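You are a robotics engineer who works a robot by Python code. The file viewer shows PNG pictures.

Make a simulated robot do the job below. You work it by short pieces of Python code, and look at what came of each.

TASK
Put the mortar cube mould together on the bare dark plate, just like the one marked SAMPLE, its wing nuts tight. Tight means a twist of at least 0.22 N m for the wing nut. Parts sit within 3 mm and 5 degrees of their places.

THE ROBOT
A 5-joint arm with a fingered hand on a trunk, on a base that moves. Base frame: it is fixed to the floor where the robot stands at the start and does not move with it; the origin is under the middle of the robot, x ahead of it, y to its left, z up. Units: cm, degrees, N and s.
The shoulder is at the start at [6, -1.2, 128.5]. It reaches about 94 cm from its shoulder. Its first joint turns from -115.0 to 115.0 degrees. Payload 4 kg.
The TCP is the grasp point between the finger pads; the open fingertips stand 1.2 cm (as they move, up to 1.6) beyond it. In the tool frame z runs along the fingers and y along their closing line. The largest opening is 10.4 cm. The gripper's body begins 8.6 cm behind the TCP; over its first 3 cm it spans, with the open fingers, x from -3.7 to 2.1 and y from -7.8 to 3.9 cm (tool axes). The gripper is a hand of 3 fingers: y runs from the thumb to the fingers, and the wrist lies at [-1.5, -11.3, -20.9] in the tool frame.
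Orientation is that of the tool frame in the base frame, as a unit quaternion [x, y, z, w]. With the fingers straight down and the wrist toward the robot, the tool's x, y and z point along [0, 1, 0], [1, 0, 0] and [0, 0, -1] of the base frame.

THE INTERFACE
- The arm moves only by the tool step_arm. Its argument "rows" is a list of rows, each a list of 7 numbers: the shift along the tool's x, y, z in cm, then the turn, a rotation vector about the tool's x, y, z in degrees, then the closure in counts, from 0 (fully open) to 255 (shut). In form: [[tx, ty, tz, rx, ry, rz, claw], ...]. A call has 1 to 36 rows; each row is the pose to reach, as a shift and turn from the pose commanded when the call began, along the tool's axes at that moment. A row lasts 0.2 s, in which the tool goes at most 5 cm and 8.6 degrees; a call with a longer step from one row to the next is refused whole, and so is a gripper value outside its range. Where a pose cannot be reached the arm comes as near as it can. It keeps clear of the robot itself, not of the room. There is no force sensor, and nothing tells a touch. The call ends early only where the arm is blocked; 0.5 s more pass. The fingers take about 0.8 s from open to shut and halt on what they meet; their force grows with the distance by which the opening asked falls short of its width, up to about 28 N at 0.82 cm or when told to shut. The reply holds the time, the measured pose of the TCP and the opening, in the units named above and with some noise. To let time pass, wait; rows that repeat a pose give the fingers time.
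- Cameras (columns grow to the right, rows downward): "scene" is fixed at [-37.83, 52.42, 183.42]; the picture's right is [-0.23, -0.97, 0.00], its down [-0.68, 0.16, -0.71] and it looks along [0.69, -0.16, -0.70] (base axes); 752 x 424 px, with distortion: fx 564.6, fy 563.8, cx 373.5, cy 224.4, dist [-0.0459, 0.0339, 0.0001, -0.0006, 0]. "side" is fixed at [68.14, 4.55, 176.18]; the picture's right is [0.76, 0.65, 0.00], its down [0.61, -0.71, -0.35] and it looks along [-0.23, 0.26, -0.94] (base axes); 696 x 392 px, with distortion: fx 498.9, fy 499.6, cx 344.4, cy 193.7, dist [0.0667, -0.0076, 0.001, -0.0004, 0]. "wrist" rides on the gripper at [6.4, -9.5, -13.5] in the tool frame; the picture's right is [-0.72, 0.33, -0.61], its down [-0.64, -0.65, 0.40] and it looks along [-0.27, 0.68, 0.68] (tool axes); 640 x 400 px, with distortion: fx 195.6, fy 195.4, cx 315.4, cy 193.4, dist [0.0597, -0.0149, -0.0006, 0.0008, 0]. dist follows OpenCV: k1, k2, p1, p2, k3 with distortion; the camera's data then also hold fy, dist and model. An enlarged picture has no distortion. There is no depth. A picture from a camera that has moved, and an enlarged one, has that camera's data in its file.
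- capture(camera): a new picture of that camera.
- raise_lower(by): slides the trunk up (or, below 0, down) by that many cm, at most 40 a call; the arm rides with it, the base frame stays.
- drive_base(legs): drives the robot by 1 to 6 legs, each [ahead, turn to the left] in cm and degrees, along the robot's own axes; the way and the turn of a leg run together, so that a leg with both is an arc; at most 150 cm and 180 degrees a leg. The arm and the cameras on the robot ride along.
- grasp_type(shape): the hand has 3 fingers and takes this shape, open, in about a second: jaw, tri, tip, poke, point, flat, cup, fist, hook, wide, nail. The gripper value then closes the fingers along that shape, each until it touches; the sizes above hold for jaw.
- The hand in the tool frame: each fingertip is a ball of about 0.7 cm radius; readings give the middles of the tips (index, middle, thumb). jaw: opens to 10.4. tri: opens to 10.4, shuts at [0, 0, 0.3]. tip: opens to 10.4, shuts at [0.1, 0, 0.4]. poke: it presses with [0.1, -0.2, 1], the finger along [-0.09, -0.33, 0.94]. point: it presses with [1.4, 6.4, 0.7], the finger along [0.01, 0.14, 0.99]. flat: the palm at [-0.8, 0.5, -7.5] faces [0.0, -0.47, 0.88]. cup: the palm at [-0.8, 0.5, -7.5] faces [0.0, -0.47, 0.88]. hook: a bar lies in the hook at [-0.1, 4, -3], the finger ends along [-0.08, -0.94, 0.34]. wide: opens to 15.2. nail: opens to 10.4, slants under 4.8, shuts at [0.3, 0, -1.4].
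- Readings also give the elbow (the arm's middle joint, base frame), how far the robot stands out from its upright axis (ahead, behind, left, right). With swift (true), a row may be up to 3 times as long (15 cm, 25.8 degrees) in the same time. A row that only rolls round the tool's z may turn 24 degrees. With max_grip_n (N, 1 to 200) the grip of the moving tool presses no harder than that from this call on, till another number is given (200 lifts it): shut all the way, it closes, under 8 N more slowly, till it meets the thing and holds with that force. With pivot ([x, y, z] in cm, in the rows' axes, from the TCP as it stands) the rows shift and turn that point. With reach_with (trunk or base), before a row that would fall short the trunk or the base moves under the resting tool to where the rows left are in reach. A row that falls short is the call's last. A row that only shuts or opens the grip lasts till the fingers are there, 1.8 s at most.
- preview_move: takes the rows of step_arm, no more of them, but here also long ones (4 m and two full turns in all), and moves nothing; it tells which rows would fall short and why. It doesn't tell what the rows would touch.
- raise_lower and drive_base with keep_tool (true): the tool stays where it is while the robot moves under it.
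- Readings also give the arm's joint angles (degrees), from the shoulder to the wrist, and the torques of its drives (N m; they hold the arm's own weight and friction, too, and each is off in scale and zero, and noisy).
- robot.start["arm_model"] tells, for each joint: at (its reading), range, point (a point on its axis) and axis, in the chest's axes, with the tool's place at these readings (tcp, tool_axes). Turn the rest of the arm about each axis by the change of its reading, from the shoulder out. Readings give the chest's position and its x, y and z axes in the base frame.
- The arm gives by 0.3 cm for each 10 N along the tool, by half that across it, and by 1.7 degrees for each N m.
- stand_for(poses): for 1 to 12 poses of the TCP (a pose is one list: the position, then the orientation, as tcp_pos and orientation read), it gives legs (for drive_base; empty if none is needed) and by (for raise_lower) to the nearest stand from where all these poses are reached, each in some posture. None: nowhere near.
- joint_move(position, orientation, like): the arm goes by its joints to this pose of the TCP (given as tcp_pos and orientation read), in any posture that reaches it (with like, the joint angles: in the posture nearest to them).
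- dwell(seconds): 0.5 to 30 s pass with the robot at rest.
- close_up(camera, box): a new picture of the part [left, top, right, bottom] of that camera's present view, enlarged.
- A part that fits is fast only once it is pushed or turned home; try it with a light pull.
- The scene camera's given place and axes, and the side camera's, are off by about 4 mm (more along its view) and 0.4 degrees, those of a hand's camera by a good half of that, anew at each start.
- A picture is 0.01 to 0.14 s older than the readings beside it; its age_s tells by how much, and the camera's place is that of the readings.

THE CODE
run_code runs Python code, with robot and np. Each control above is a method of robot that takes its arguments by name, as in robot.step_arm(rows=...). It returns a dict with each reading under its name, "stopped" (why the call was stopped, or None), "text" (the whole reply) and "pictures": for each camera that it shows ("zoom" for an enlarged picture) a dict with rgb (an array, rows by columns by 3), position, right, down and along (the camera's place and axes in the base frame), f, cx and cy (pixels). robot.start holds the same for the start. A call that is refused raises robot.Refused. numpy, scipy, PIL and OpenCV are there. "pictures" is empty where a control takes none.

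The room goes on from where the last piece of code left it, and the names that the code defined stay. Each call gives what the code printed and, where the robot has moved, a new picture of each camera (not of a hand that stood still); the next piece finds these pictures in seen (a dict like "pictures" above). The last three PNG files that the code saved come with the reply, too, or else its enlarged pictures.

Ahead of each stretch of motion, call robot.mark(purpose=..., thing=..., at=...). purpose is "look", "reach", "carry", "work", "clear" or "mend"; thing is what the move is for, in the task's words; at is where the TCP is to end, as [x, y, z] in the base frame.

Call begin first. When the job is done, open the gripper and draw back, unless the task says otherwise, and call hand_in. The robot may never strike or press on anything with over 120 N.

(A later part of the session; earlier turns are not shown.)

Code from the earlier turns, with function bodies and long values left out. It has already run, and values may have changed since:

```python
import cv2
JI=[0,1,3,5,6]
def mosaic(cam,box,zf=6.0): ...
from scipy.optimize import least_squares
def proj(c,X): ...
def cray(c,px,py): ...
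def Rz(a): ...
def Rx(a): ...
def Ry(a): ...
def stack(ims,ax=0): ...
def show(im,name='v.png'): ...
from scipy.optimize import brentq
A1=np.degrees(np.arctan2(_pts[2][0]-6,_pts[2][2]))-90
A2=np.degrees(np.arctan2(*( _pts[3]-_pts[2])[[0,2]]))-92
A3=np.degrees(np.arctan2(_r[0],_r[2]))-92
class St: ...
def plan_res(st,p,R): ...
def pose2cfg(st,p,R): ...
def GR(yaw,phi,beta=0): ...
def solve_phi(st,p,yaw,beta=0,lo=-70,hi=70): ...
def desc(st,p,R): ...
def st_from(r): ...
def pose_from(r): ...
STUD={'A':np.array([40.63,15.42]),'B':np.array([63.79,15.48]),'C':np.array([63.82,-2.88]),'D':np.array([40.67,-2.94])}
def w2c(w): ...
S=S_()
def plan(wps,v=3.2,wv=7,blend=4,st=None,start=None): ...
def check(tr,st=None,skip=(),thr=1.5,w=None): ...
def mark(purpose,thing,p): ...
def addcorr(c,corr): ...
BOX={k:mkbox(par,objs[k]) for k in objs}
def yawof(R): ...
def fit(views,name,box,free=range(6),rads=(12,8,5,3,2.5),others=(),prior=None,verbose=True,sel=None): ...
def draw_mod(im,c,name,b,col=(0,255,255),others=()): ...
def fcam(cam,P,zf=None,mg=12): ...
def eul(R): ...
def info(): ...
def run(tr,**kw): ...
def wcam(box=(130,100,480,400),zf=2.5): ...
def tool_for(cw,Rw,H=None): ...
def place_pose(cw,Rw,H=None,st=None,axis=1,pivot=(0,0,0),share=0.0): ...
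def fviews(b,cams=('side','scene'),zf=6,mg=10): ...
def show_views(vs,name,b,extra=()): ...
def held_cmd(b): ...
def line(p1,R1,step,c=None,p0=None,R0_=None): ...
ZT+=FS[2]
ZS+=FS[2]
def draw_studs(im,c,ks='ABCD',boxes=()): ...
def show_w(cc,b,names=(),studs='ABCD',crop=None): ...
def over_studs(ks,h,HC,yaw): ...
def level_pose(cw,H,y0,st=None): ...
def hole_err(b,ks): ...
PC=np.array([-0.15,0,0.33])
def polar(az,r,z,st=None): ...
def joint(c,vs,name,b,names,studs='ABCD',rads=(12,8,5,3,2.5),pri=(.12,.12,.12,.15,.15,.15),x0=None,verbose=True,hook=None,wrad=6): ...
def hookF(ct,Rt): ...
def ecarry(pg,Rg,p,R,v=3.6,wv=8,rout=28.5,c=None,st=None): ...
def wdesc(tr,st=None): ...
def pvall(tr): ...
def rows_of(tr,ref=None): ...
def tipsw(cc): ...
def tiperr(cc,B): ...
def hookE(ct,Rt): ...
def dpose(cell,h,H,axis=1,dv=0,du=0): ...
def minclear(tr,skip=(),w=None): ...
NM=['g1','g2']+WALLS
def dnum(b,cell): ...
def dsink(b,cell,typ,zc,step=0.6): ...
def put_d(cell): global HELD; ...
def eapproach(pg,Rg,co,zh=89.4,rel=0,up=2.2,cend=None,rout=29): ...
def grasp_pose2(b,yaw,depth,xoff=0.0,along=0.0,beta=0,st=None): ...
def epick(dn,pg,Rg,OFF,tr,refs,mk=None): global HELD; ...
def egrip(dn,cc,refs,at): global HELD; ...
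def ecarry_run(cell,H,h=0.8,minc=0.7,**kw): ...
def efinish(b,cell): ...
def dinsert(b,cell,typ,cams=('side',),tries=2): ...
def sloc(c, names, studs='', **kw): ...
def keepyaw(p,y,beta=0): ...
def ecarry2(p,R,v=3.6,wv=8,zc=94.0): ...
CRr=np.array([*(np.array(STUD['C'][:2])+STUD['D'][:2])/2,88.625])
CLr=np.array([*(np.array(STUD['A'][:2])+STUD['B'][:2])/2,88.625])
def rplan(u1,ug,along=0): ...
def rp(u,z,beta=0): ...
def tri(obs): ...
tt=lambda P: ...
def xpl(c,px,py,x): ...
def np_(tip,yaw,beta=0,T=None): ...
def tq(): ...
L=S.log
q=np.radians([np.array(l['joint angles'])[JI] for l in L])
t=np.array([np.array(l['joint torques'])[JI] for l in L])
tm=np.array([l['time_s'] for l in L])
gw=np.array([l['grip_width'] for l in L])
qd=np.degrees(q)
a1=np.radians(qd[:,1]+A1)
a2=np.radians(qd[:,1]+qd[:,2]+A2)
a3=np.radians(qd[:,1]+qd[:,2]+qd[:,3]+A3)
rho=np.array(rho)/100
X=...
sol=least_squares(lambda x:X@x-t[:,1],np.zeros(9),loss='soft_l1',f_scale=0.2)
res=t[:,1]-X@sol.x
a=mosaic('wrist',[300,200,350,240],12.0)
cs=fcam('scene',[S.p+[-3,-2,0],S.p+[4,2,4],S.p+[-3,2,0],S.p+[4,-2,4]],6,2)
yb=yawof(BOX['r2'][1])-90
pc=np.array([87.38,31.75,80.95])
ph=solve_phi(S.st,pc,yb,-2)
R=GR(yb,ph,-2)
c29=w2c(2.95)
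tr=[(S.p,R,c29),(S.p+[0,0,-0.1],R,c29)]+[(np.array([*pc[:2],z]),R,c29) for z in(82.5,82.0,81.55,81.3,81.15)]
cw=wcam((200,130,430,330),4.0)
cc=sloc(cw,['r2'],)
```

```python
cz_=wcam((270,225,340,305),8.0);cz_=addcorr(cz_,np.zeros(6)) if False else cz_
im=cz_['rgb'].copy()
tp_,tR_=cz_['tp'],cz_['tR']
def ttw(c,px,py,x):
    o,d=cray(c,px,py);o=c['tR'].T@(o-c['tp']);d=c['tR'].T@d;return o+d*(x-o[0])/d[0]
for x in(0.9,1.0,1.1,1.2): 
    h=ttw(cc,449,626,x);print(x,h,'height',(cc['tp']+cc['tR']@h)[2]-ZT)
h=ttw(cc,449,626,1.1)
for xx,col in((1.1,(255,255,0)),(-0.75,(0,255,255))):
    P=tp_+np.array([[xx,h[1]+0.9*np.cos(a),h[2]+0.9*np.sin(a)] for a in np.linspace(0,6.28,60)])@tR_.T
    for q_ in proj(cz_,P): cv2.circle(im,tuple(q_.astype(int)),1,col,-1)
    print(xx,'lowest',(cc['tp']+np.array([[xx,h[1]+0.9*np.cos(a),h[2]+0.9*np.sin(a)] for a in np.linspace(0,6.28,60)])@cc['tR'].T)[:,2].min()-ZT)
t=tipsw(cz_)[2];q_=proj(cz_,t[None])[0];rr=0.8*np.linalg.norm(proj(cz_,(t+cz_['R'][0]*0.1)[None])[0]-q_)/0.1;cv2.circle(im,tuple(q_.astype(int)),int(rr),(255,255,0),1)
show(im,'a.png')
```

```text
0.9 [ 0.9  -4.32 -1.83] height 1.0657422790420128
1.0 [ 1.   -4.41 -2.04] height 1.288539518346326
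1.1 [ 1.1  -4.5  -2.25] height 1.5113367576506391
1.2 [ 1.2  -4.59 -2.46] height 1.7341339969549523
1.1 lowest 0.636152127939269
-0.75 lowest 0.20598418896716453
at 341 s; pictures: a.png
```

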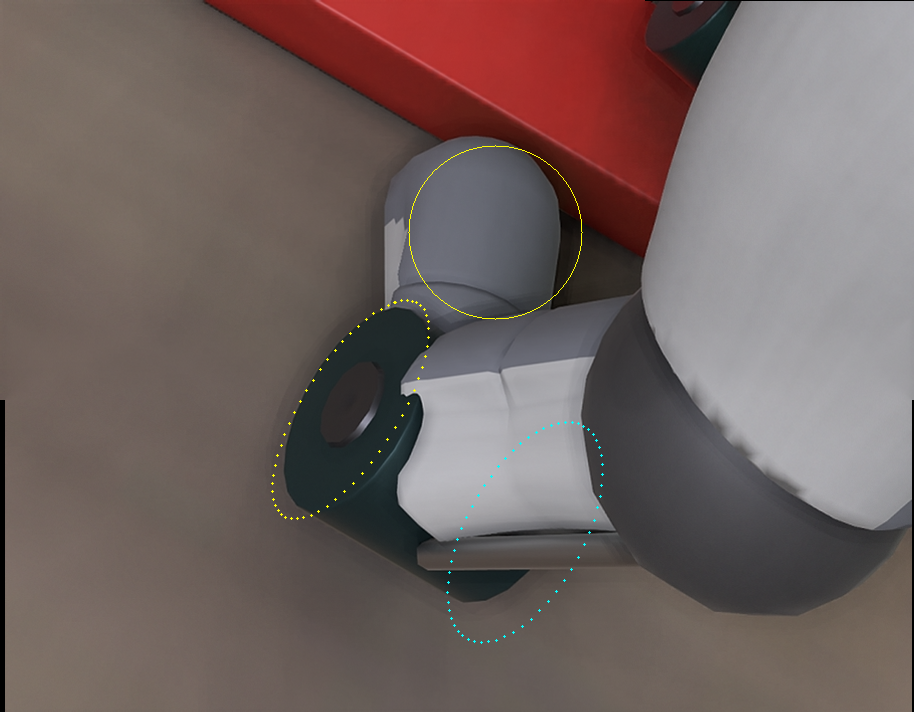

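```python
p0=S.p.copy()
run([(p0+[0,0,-0.12],S.R,255),(p0+[0,0,-0.25],S.R,255)]+[(p0+[0,0,-0.25],S.R,255)]*3,max_grip_n=14);info()
cw=wcam((200,130,430,330),4.0)
vs=fviews(BOX['r2']);b=fit(vs,'r2',BOX['r2']);print(b[0],eul(b[1]));BOX['r2']=b
cc=sloc(cw,['r2'],);T=tiperr(cc,BOX['r2']);print(tipsw(cc))
show_w(cc,None,['r2'],'')
```

```text
t 342.6 St(42.87,13.13,h=0.22,z=146.9) p [87.38 31.75 80.9 ] meas-cmd [-0.14  0.01  0.33] [ 0.1   0.12 -0.09] w 1.74 q [-19.4 101.5  80.9 -43.2  21.3] tq [ -0.19 -11.55  -3.08  -0.42  -0.07] tips [ 0.36  1.54 -1.34 -0.86 -0.42 -5.21  0.43 -1.68 -1.65]
 fit r2 [-0.09  0.02 -0.01 -0.01 -0.44  0.04] sd [0.   0.01 0.01 0.06 0.31 0.03] n [175, 176] med 0.14 inl 346
[87.24 31.59 82.53] [92.93  0.03 -0.43]
  sloc inl 120 drot 1.17 dpos 0.17 tcp-cmd [-0.08 -0.04  0.33]
  index [ 0.14 -1.53  0.15] thumb [0.15 1.7  0.33]
[[88.77 31.81 82.7 ]
 [86.74 29.62 86.07]
 [85.54 31.66 82.85]]
at 343 s; pictures: scene, wrist, side, v.png
```

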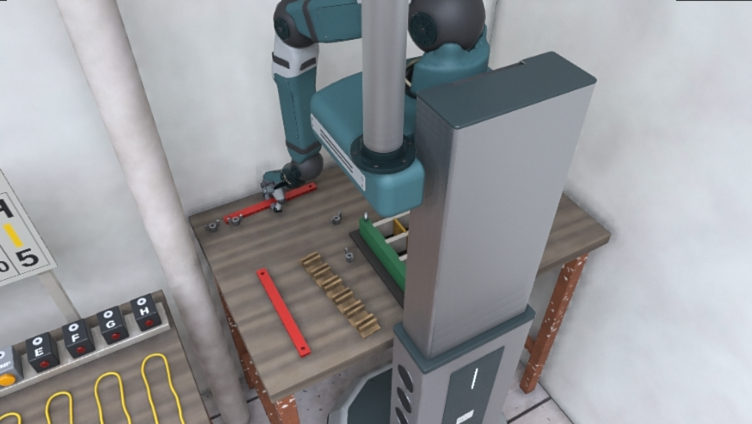

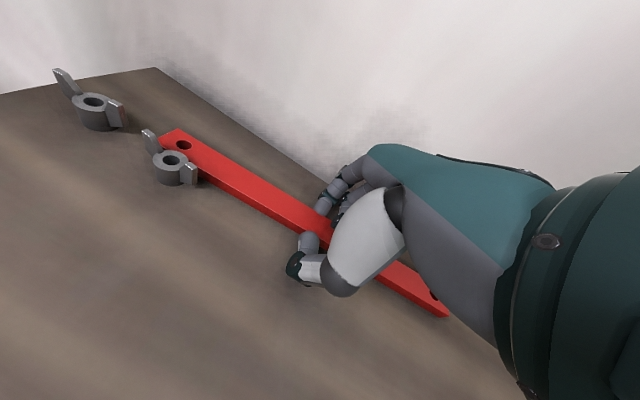

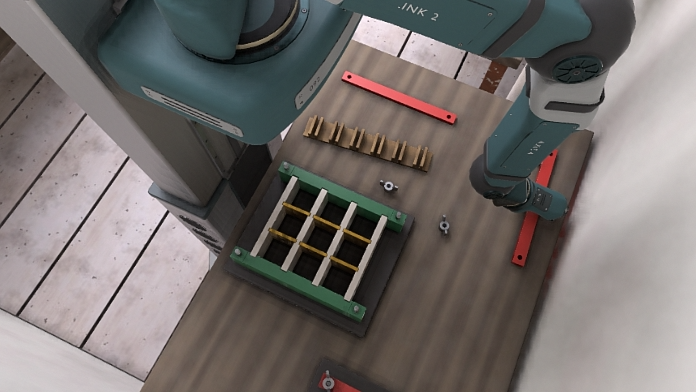

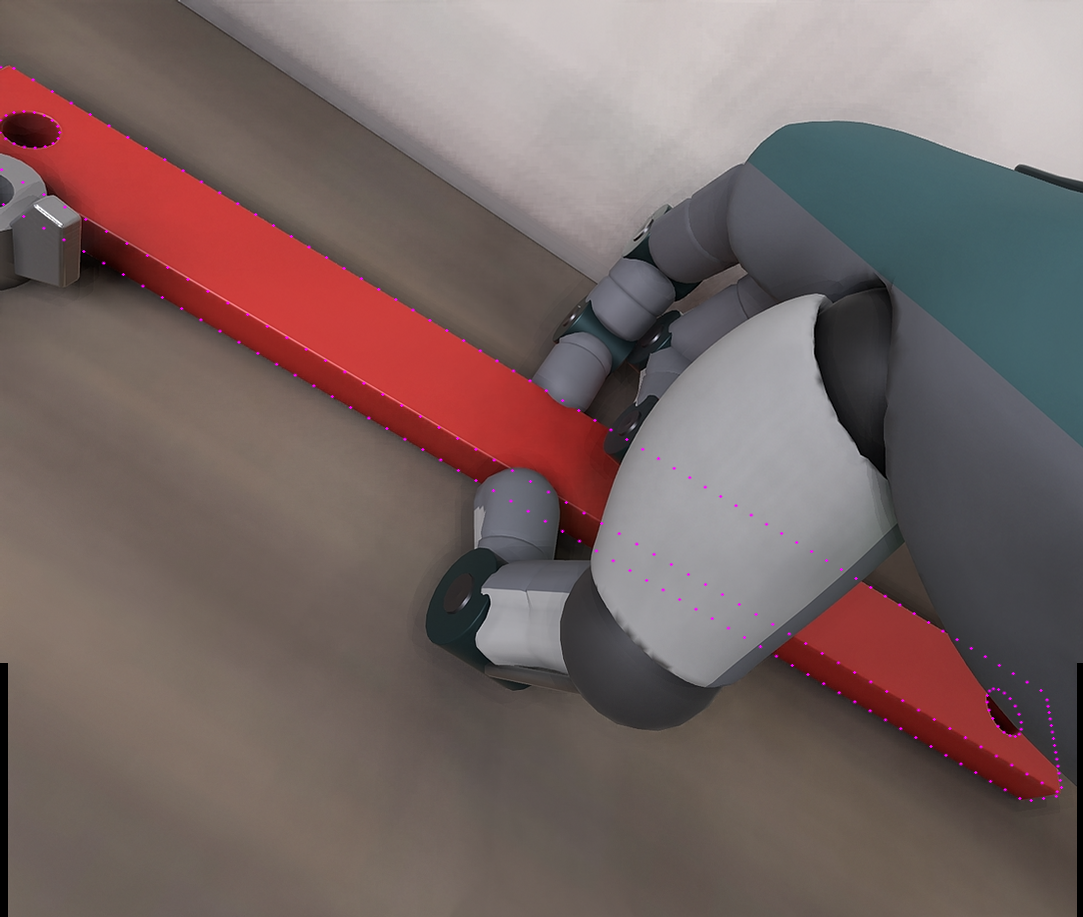

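```python
mark('carry','red bar',[52.57,-2.73,87.5])
bt=BOX.pop('r2');HELD=('r2',cc['tR'].T@(bt[0]-cc['tp']),cc['tR'].T@bt[1],bt[2])
run(line(S.p+[0.0,0,0.9],S.R,0.3));info()
def rfit(zs=(0,),ys=(0,),b0=None,cams=('side','scene')):
    vs=fviews(b0,cams=cams);best=(-1,None)
    for z in zs:
        for y in ys:
            b=fit(vs,'r2',(b0[0]+[0,0,z],Rz(y)@b0[1],b0[2]),verbose=False)
            if fit.inl>best[0]: best=(fit.inl,b)
    print('  rfit',best[0],best[1][0],eul(best[1][1]));return vs,best[1]
vs,b=rfit((0,0.3,0.6),(0,),bt)
cw=wcam((200,130,430,330),4.0);BOX['r2']=b;cc=sloc(cw,['r2']);T=tiperr(cc,b);BOX.pop('r2')
show_w(cc,b,[],'')
```

```text
t 343.8 St(42.89,13.12,h=0.22,z=146.8) p [87.38 31.75 81.8 ] meas-cmd [ 0.06 -0.03 -0.2 ] [ 0.16  0.03 -0.12] w 1.52 q [-19.4 100.7  81.8 -43.5  21.2] tq [ -0.34 -14.43  -2.64  -1.28   0.23] tips [ 0.39  1.44 -1.34 -0.92 -0.19 -5.9   0.24 -1.7  -1.5 ]
  rfit 333 [87.38 31.61 82.69] [93.5  -0.33 -1.38]
  sloc inl 127 drot 0.92 dpos 0.21 tcp-cmd [ 0.07 -0.02 -0.2 ]
  index [ 0.16 -1.45  0.34] thumb [0.02 1.69 0.38]
at 344 s; pictures: scene, wrist, side, v.png
```

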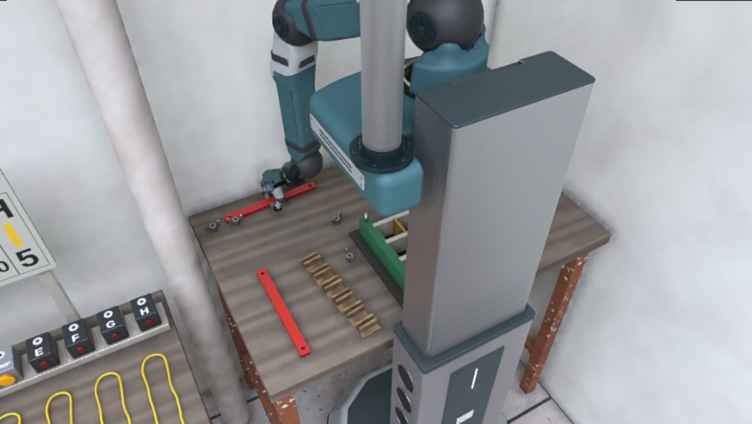

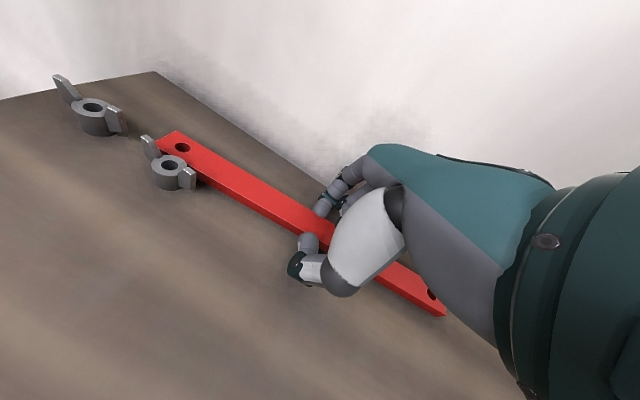

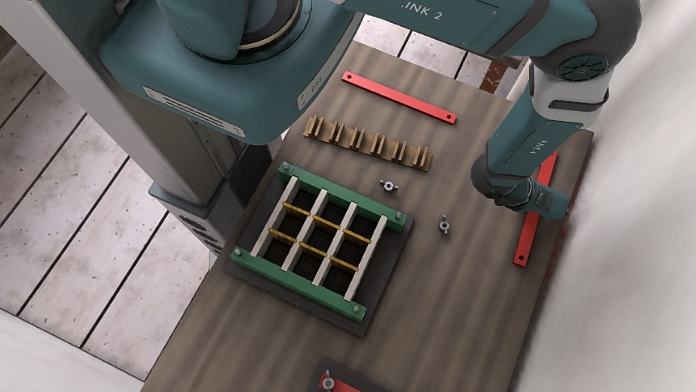

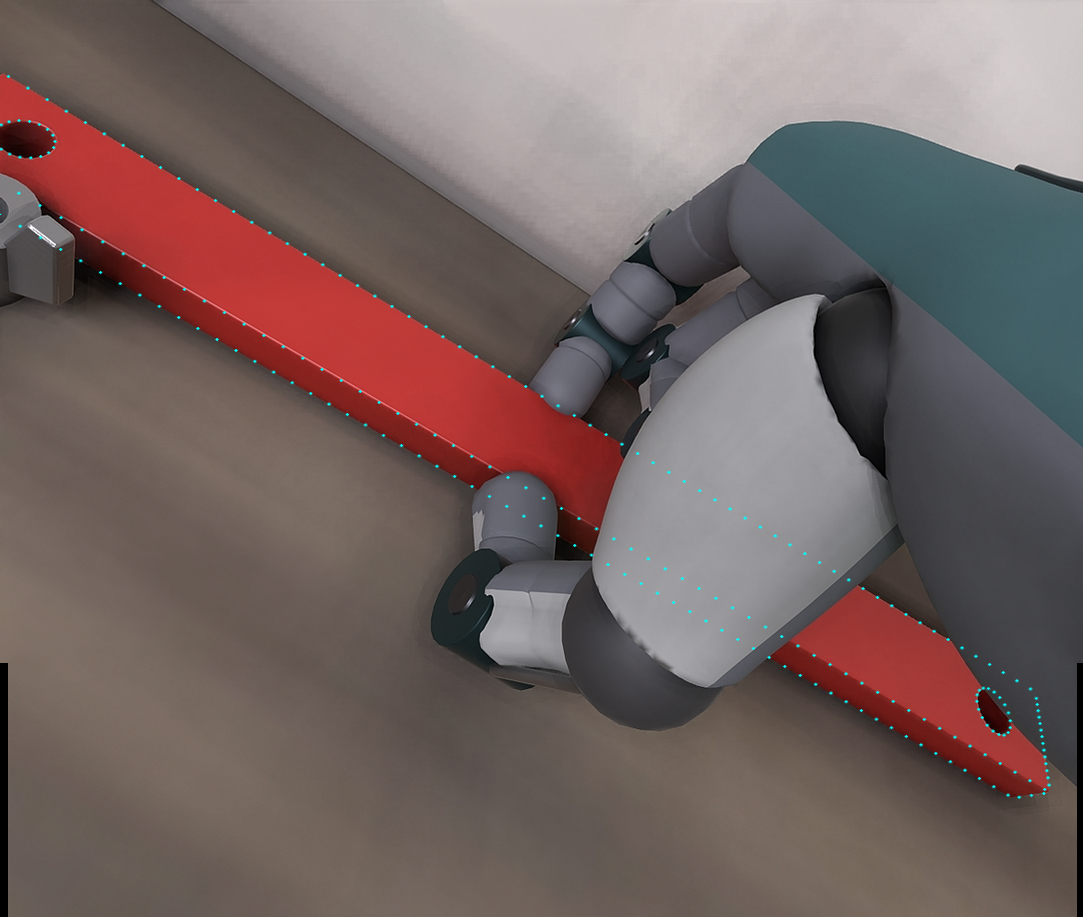

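```python
p0=S.p.copy()
run([(p0,S.R,255)]*2+[(p0+[0,0,z],S.R,255) for z in(0.15,0.35,0.6)],max_grip_n=200);info()
vs,b=rfit((0,0.3,0.6),(0,),b)
cw=wcam((200,130,430,330),4.0);BOX['r2']=b;cc=sloc(cw,['r2']);T=tiperr(cc,b);BOX.pop('r2')
show_w(cc,b,[],'')
```

```text
t 345.3 St(42.92,13.10,h=0.22,z=146.8) p [87.38 31.75 82.4 ] meas-cmd [ 0.    0.03 -0.02] [ 0.16  0.03 -0.12] w 1.38 q [-19.4  99.4  83.7 -44.   21.2] tq [ -0.42 -14.01  -2.8   -1.19   0.2 ] tips [ 0.35  1.48 -1.14 -0.92 -0.19 -5.9   0.25 -1.67 -1.45]
  rfit 322 [87.34 31.59 83.41] [90.72 -0.13 -1.47]
  sloc inl 136 drot 0.65 dpos 0.20 tcp-cmd [ 0.02 -0.1   0.01]
  index [ 0.19 -1.48  0.21] thumb [-0.11  1.67  0.43]
at 345 s; pictures: scene, wrist, side, v.png
```

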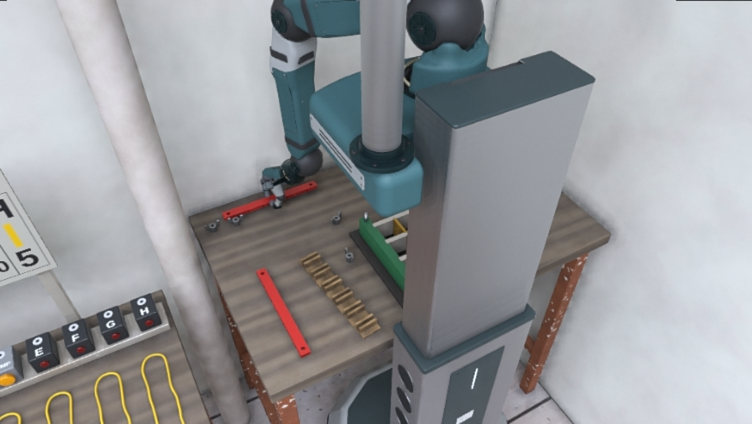

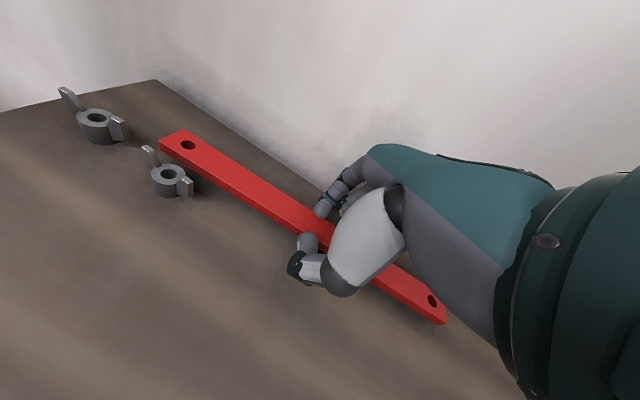

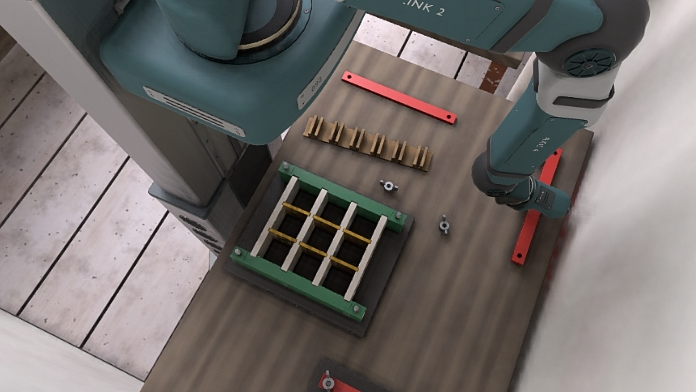

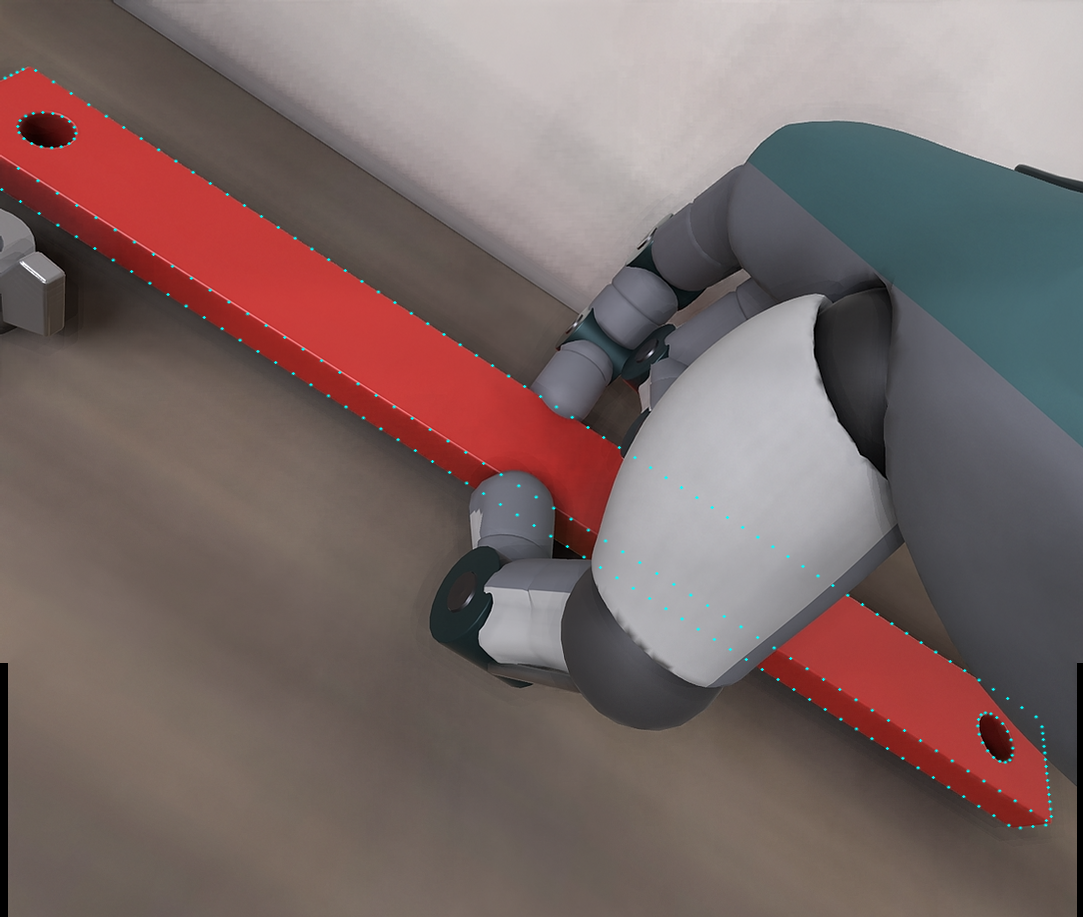

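```python
HELD=held_cmd(b);print(HELD)
print(CRr,CLr,PC)
```

```text
('r2', array([ 0.08, -0.01, -1.02]), array([[ 0.97,  0.04,  0.23],
       [ 0.04, -1.  ,  0.01],
       [ 0.23,  0.  , -0.97]]), (25.96, 2.19, 0.91))
[52.57 -2.73 88.62] [52.56 15.65 88.62] [-0.15  0.    0.33]
at 345 s; pictures: none, as the robot has not moved
```

```python
PC=np.array([0.3,-0.1,-1.3])
cw_=np.array([*(STUD['C']+STUD['D'])/2,ZS+0.5+0.455])
for u1 in(S.st.J[0],43.5,44.0,44.3):
    st=St(u1,S.st.J[1],S.st.h,S.st.J[2])
    p,R,a=place_pose(cw_,Rz(0),HELD,st);print(u1,'pitch %.1f'%a,p,desc(st,p,R),'| level yaw',level_pose(cw_,HELD,0,st)[2])
print(desc(S.st,S.p,S.R))
```

```text
42.91630597846313 pitch -3.3 [52.79 -2.74 90.62] al 41 ro 26 q [ 67. 106. 128. -95.  26.] wrist [ 44.8   8.5 110.1] wrad 5.0 err 0.00 | level yaw 4.2389675915863325
43.5 pitch -2.0 [52.76 -2.74 90.61] al 40 ro 24 q [ 69. 106. 128. -95.  24.] wrist [ 45.3   8.5 110.3] wrad 4.9 err 0.00 | level yaw 2.5445174709841525
44.0 pitch -0.8 [52.74 -2.74 90.61] al 40 ro 23 q [ 70. 106. 129. -94.  23.] wrist [ 45.7   8.5 110.4] wrad 4.9 err 0.00 | level yaw 1.0544747443941964
44.3 pitch -0.1 [52.73 -2.74 90.61] al 40 ro 22 q [ 71. 106. 129. -94.  22.] wrist [ 45.9   8.5 110.5] wrad 4.8 err 0.00 | level yaw 0.14360992328266864
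al 41 ro 21 q [-19.  99.  83. -44.  21.] wrist [ 75.7  24.8 102. ] wrad 34.8 err 0.03
at 345 s; pictures: none, as the robot has not moved
```

```python
p,R,a=over_studs('DC',0.9,HELD,0);print(p,a)
a0,r0=pose2cfg(S.st,S.p,S.R);a1,r1=pose2cfg(S.st,p,R);d0=S.p-S.st.J;d1=p-S.st.J
z0,z1=np.degrees(np.arctan2(d0[1],d0[0])),np.degrees(np.arctan2(d1[1],d1[0]));q0,q1=np.hypot(*d0[:2]),np.hypot(*d1[:2])
W=[(S.p+[-0.2,0,3.2],a0,r0,None)]+[(polar(z0+(z1-z0)*t,q0+(q1-q0)*t,z),a0+(a1-a0)*t,r0+(r1-r0)*t,None) for t,z in((0.12,88.5),(0.28,91.6),(0.5,92.4),(0.75,92.6),(0.93,92.4))]+[(p,a1,r1,None)]
tr=plan(W,v=2.4,wv=4.5,blend=2.5)
# ease in
tr=[(S.p+[0,0,0.6],S.R,255)]+tr
print(check(tr,thr=2.5,w=2.0),pvall(tr))
for x in tr[::3]: bb=(x[0]+x[1]@HELD[1],x[1]@HELD[2]);print(bb[0],eul(bb[1]))
```

```text
[52.76 -2.74 91.68] -3.286874385143828
29 rows q [-19.  85.  85. -96.  21.] [ 67. 105. 131. -44.  26.] OK {'table': (-0.35, 1, 11), 'held-table': (1.41, 1), 'backwall': (1.57, 0, 16), 'held-n3': (-0.06, 1), 'held-n4': (1.91, 1), 'held-studC': (2.09, 18), 'studC': (0.99, 21, 11), 'held-studD': (0.88, 28), 'g1': (2.22, 28, 11)}
True every row is in reach
[87.34 31.59 84.01] [90.72 -0.13 -1.47]
[86.97 29.68 87.24] [88.59 -0.23 -1.43]
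[86.2  22.98 89.51] [80.23 -0.54 -1.3 ]
[84.02 16.52 91.53] [71.44 -0.86 -1.15]
[80.69 10.43 92.81] [61.85 -1.22 -1.  ]
[76.26  4.88 93.25] [51.11 -1.59 -0.82]
[70.56  0.74 93.48] [39.7  -2.01 -0.63]
[64.36 -2.34 93.58] [26.69 -2.44 -0.42]
[57.96 -3.22 93.47] [13.35 -2.89 -0.2 ]
[52.96 -2.82 92.79] [ 1.11 -3.25 -0.02]
at 345 s; pictures: scene, wrist, side
```

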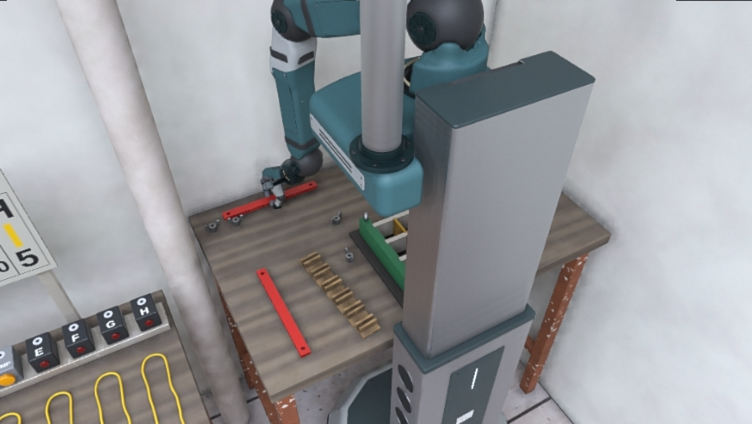

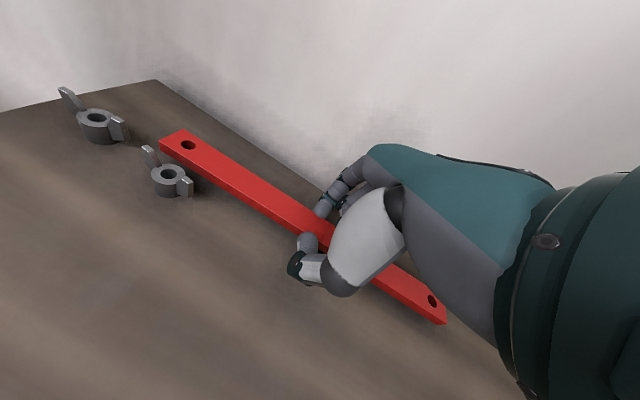

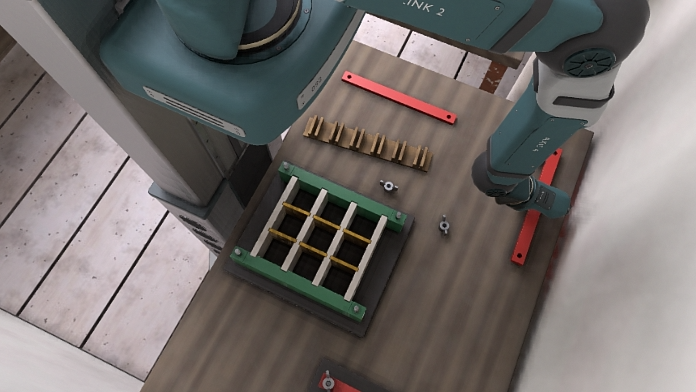

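```python
mark('carry','red bar',p)
run(tr);info()
b0=(S.p+S.R@HELD[1],S.R@HELD[2],HELD[3]);print(b0[0],eul(b0[1]))
vs,b=rfit((0,),(0,-2,2,-4,4),b0,cams=('side',))
show_views(vs,'r2',b)
```

```text
t 351.6 St(42.93,13.10,h=0.22,z=146.8) p [52.76 -2.74 91.68] meas-cmd [-0.07  0.09 -0.16] [ 0.23 -0.01  0.09] w 1.3 q [ 67.4 105.1 130.  -95.8  26.3] tq [-0.64 -7.79  5.2  -1.34  0.24] tips [ 0.23  1.49 -1.25 -0.92 -0.19 -5.9   0.14 -1.67 -1.4 ]
[52.54 -2.73 92.68] [ 0.   -3.29  0.  ]
  rfit 55 [52.56 -2.74 93.42] [ 3.83 -4.51  4.41]
at 352 s; pictures: scene, wrist, side, v.png
```

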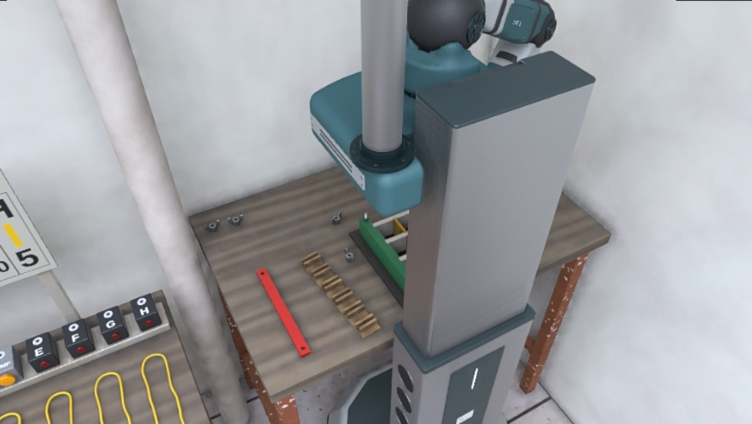

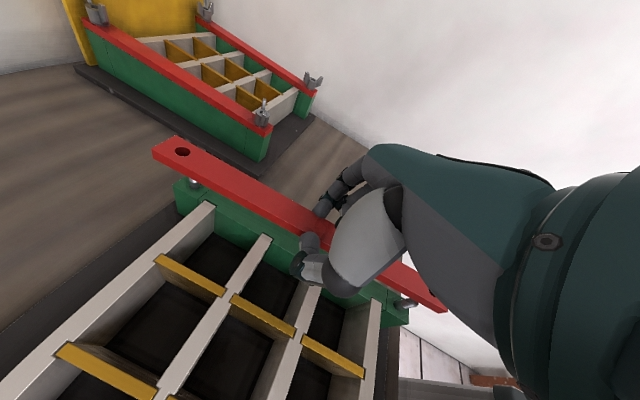

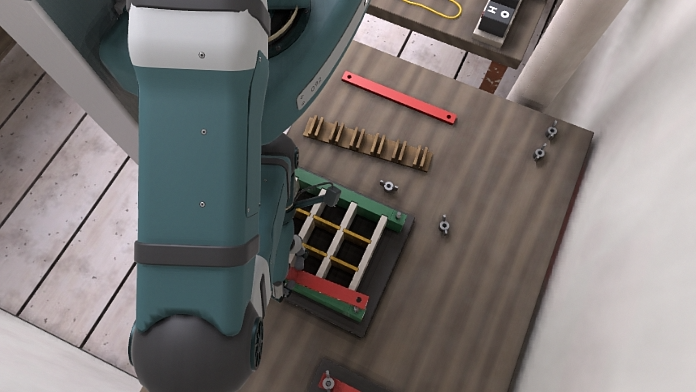

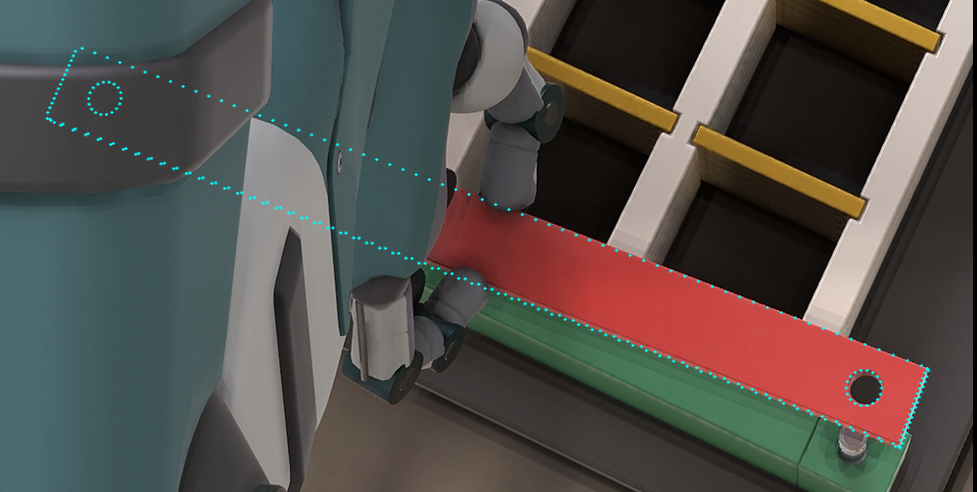

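```python
def mbar(name,b0,ks,names=None,wbox=(130,110,470,400),cams=('side',),ys=(0,),x0=None,zf=3.0):
    names=names or NM
    c=wcam(wbox,zf);cc=sloc(c,names,ks)
    vs=fviews(b0,cams=cams);best=None
    for y in ys:
        c2,b=joint(cc,vs,name,(b0[0],Rz(y)@b0[1],b0[2]),names,ks,wrad=12,verbose=False)
        if best is None or joint.inl>best[0]: best=(joint.inl,c2,b)
    c2,b=joint(cc,vs,name,best[2],names,ks,rads=(4,3,2.5));print('  bar',b[0],eul(b[1]));hole_err(b,ks);tiperr(c2,b)
    return c2,vs,b
c2,vs,b=mbar('r2',(b0[0],Rz(3.8)@b0[1],b0[2]),'DC',ys=(0,-1,1))
show_w(c2,b,NM,'DC')
im=vs[0][0]['rgb'].copy();draw_mod(im,vs[0][0],'r2',b);show(im[:,400:],'b.png')
```

```text
sloc inl 360 drot 0.19 dpos 0.08 tcp-cmd [-0.05  0.27 -0.13]
 joint [ 0.    0.   -0.    0.01 -0.01 -0.   -0.    0.02 -0.02 -0.06 -0.01 -0.01] [('part', 119, 0.3), ('part', 151, 0.2), ('g1', 152, 0.3), ('e1', 58, 0.4), ('m1', 58, 0.2), ('m2', 49, 0.3), ('e2', 71, 0.2), ('D', 17, 0.5), ('C', 9, 0.7)] inl 613 sd [0.01 0.   0.01] in tool [ 0.07  0.09 -0.95]
  bar [52.51 -2.54 92.49] [ 3.82 -2.31  1.49]
   D [ 0.01 -0.56] 0.90
   C [-0.09  0.96] 1.84
  index [ 0.04 -1.39  0.38] thumb [0.   1.77 0.39]
at 352 s; pictures: v.png, b.png
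```

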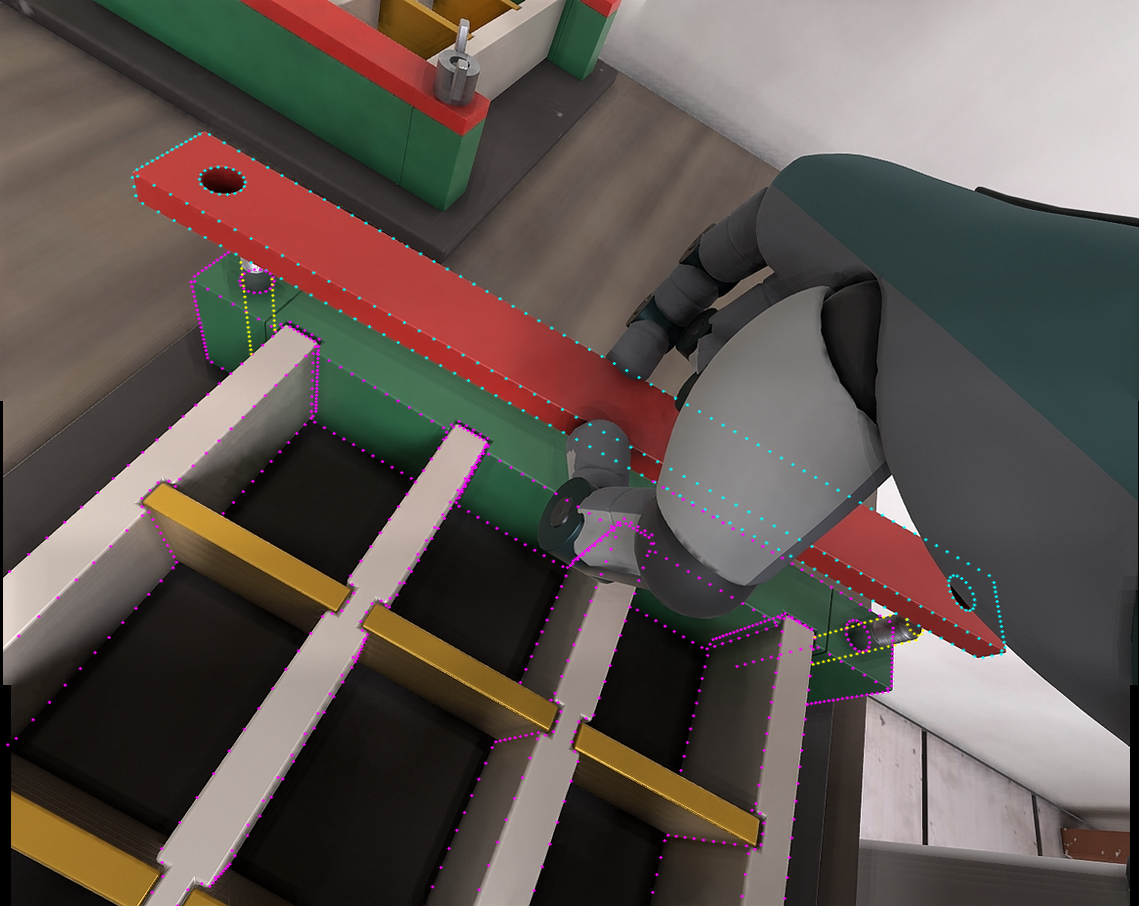

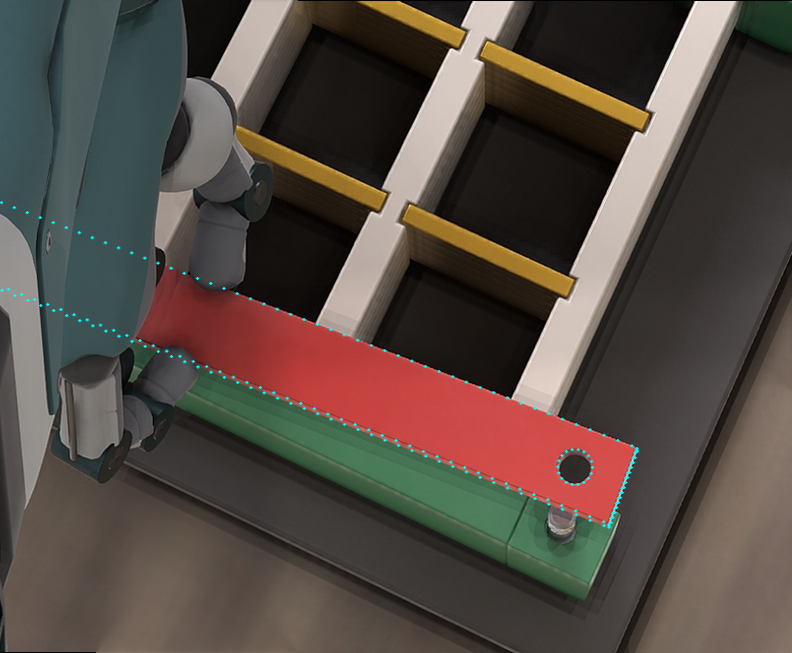

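```python
def bar_pose(k,h,yaw,H,end=-1,roll=0.0,dxy=(0,0)):
    pv=np.array([end*11.58,0,-H[3][2]/2]);E=np.array([*(STUD[k]+dxy),ZS+h])
    def f(a):
        M=Rz(yaw)@Ry(a)@Rx(roll);return tool_for(E-M@pv,M,H)
    a=brentq(lambda a:plan_res(S.st,*f(a)),-25,25);return(*f(a),a)
HELD=held_cmd(b)
p,R,a=bar_pose('D',0.15,2.8,HELD,roll=0.5);print(p,a,desc(S.st,p,R))
run(line(p,R,0.4));info()
b0=(S.p+S.R@HELD[1],S.R@HELD[2],HELD[3])
c2,vs,b=mbar('r2',b0,'DC',ys=(0,-1,1))
def endview(c2,b,k,name,box=None,zf=8):
    q=proj(c2,np.array([[*STUD[k],ZS]]))[0]
    im=c2['rgb'].copy();draw_mod(im,c2,name,b);draw_studs(im,c2,k,[b]+list(BOX.values()))
    x,y=q.astype(int);h=110;a_=c2['rgb'][max(0,y-h):y+h,max(0,x-h):x+h];b_=im[max(0,y-h):y+h,max(0,x-h):x+h]
    return cv2.resize(np.hstack([a_,b_]),None,fx=2.5,fy=2.5,interpolation=cv2.INTER_CUBIC)
show(stack([endview(c2,b,'D','r2'),endview(vs[0][0],b,'C','r2')],0))
```

```text
[52.75 -2.4  91.24] -3.812915972591829 al 42 ro 28 q [ 67. 107. 129. -98.  28.] wrist [ 44.5   9.3 110.3] wrad 4.1 err 0.00
t 352.3 St(42.93,13.09,h=0.22,z=146.8) p [52.75 -2.4  91.24] meas-cmd [0.14 0.1  0.08] [ 0.19  0.05 -0.01] w 1.3 q [ 67.2 107.1 128.8 -98.   27.9] tq [-0.45 -8.15  5.62 -1.35  0.26] tips [ 0.23  1.49 -1.25 -0.92 -0.19 -5.9   0.14 -1.67 -1.4 ]
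  sloc inl 348 drot 0.40 dpos 0.22 tcp-cmd [0.01 0.18 0.01]
 joint [ 0.   -0.    0.   -0.03  0.    0.    0.   -0.    0.    0.01  0.   -0.  ] [('part', 112, 0.3), ('part', 138, 0.2), ('g1', 126, 0.4), ('e1', 60, 0.2), ('m1', 58, 0.2), ('m2', 49, 0.2), ('e2', 68, 0.2), ('D', 8, 0.6), ('C', 11, 0.5)] inl 589 sd [0.01 0.   0.01] in tool [ 0.06  0.07 -0.97]
  bar [52.52 -2.27 92.19] [ 3.   -3.79  0.78]
   D [ 0.04 -0.13] 0.31
   C [-0.08  1.06] 1.84
  index [ 0.05 -1.41  0.37] thumb [0.02 1.76 0.37]
at 352 s; pictures: scene, wrist, side, v.png
```

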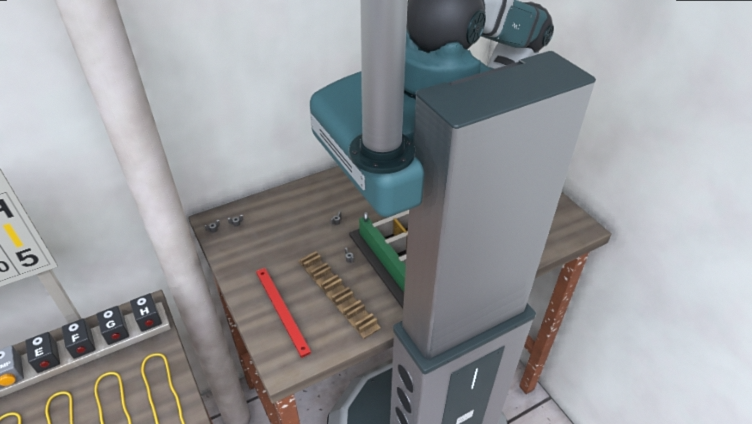

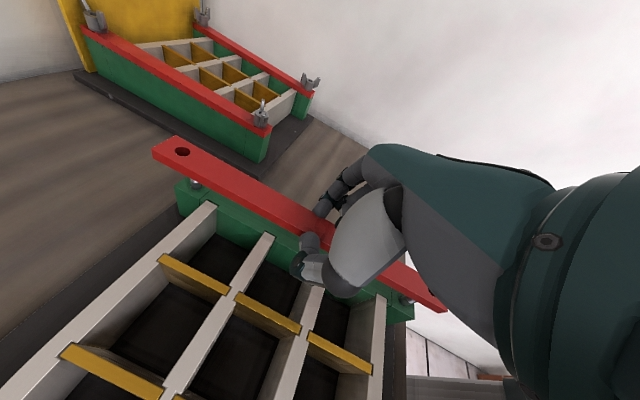

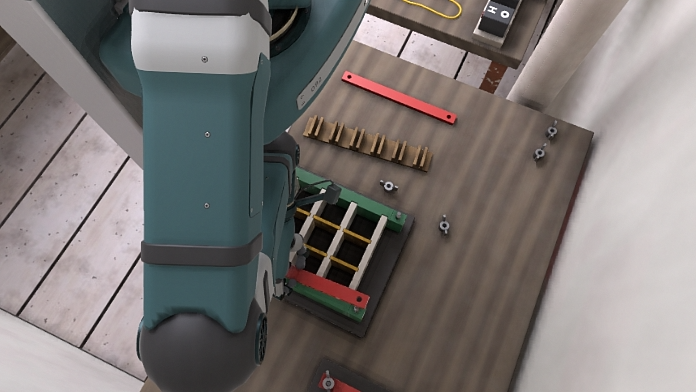

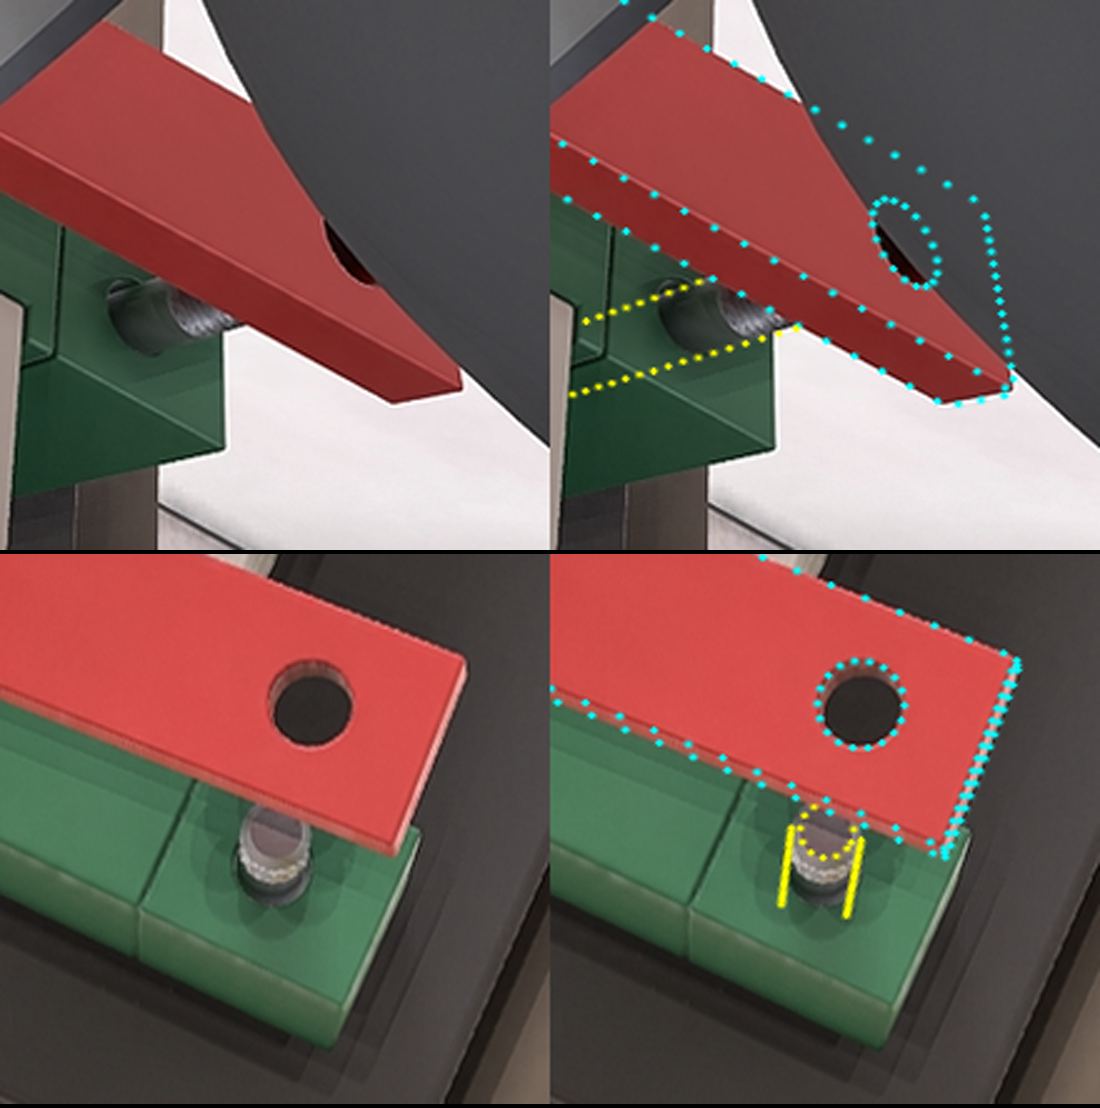

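```python
HELD=held_cmd(b)
p1,R1,a=bar_pose('D',0.1,3.0,HELD,roll=0.5);p2,R2,a=bar_pose('D',-0.75,3.0,HELD,roll=0.5)
run([(p1,R1,255),(p1,R1,255)]+line(p2,R2,0.25,p0=p1,R0_=R1));info()
b0=(S.p+S.R@HELD[1],S.R@HELD[2],HELD[3]);print(b0[0],eul(b0[1]))
c2,vs,b=mbar('r2',b0,'DC',ys=(0,-1,1))
show(stack([endview(c2,b,'D','r2'),endview(vs[0][0],b,'C','r2')],0))
```

```text
t 353.8 St(42.94,13.10,h=0.22,z=146.8) p [52.72 -2.27 90.21] meas-cmd [-0.05  0.01  0.02] [ 0.22  0.11 -0.02] w 1.3 q [ 67.2 108.6 126.8 -97.6  27.9] tq [ 0.04 -7.97  6.04 -1.12  0.08] tips [ 0.23  1.49 -1.25 -0.92 -0.19 -5.9   0.14 -1.67 -1.4 ]
[52.48 -2.14 91.16] [ 3.   -3.94  0.5 ]
  sloc inl 297 drot 0.13 dpos 0.06 tcp-cmd [-0.01  0.21 -0.01]
 joint [-0.    0.    0.    0.07  0.01  0.   -0.01  0.01 -0.01 -0.02 -0.02  0.  ] [('part', 107, 0.2), ('part', 143, 0.3), ('g1', 101, 0.4), ('e1', 56, 0.2), ('m1', 49, 0.2), ('m2', 49, 0.2), ('e2', 70, 0.2), ('D', 9, 0.8)] inl 541 sd [0.01 0.   0.01] in tool [ 0.06  0.08 -0.95]
  bar [52.47 -2.12 91.13] [ 2.88 -3.55  0.64]
   D [-0.02  0.05] -0.70
   C [-0.13  1.19] 0.73
  index [ 0.05 -1.4   0.39] thumb [0.02 1.77 0.38]
at 354 s; pictures: scene, wrist, side, v.png
```

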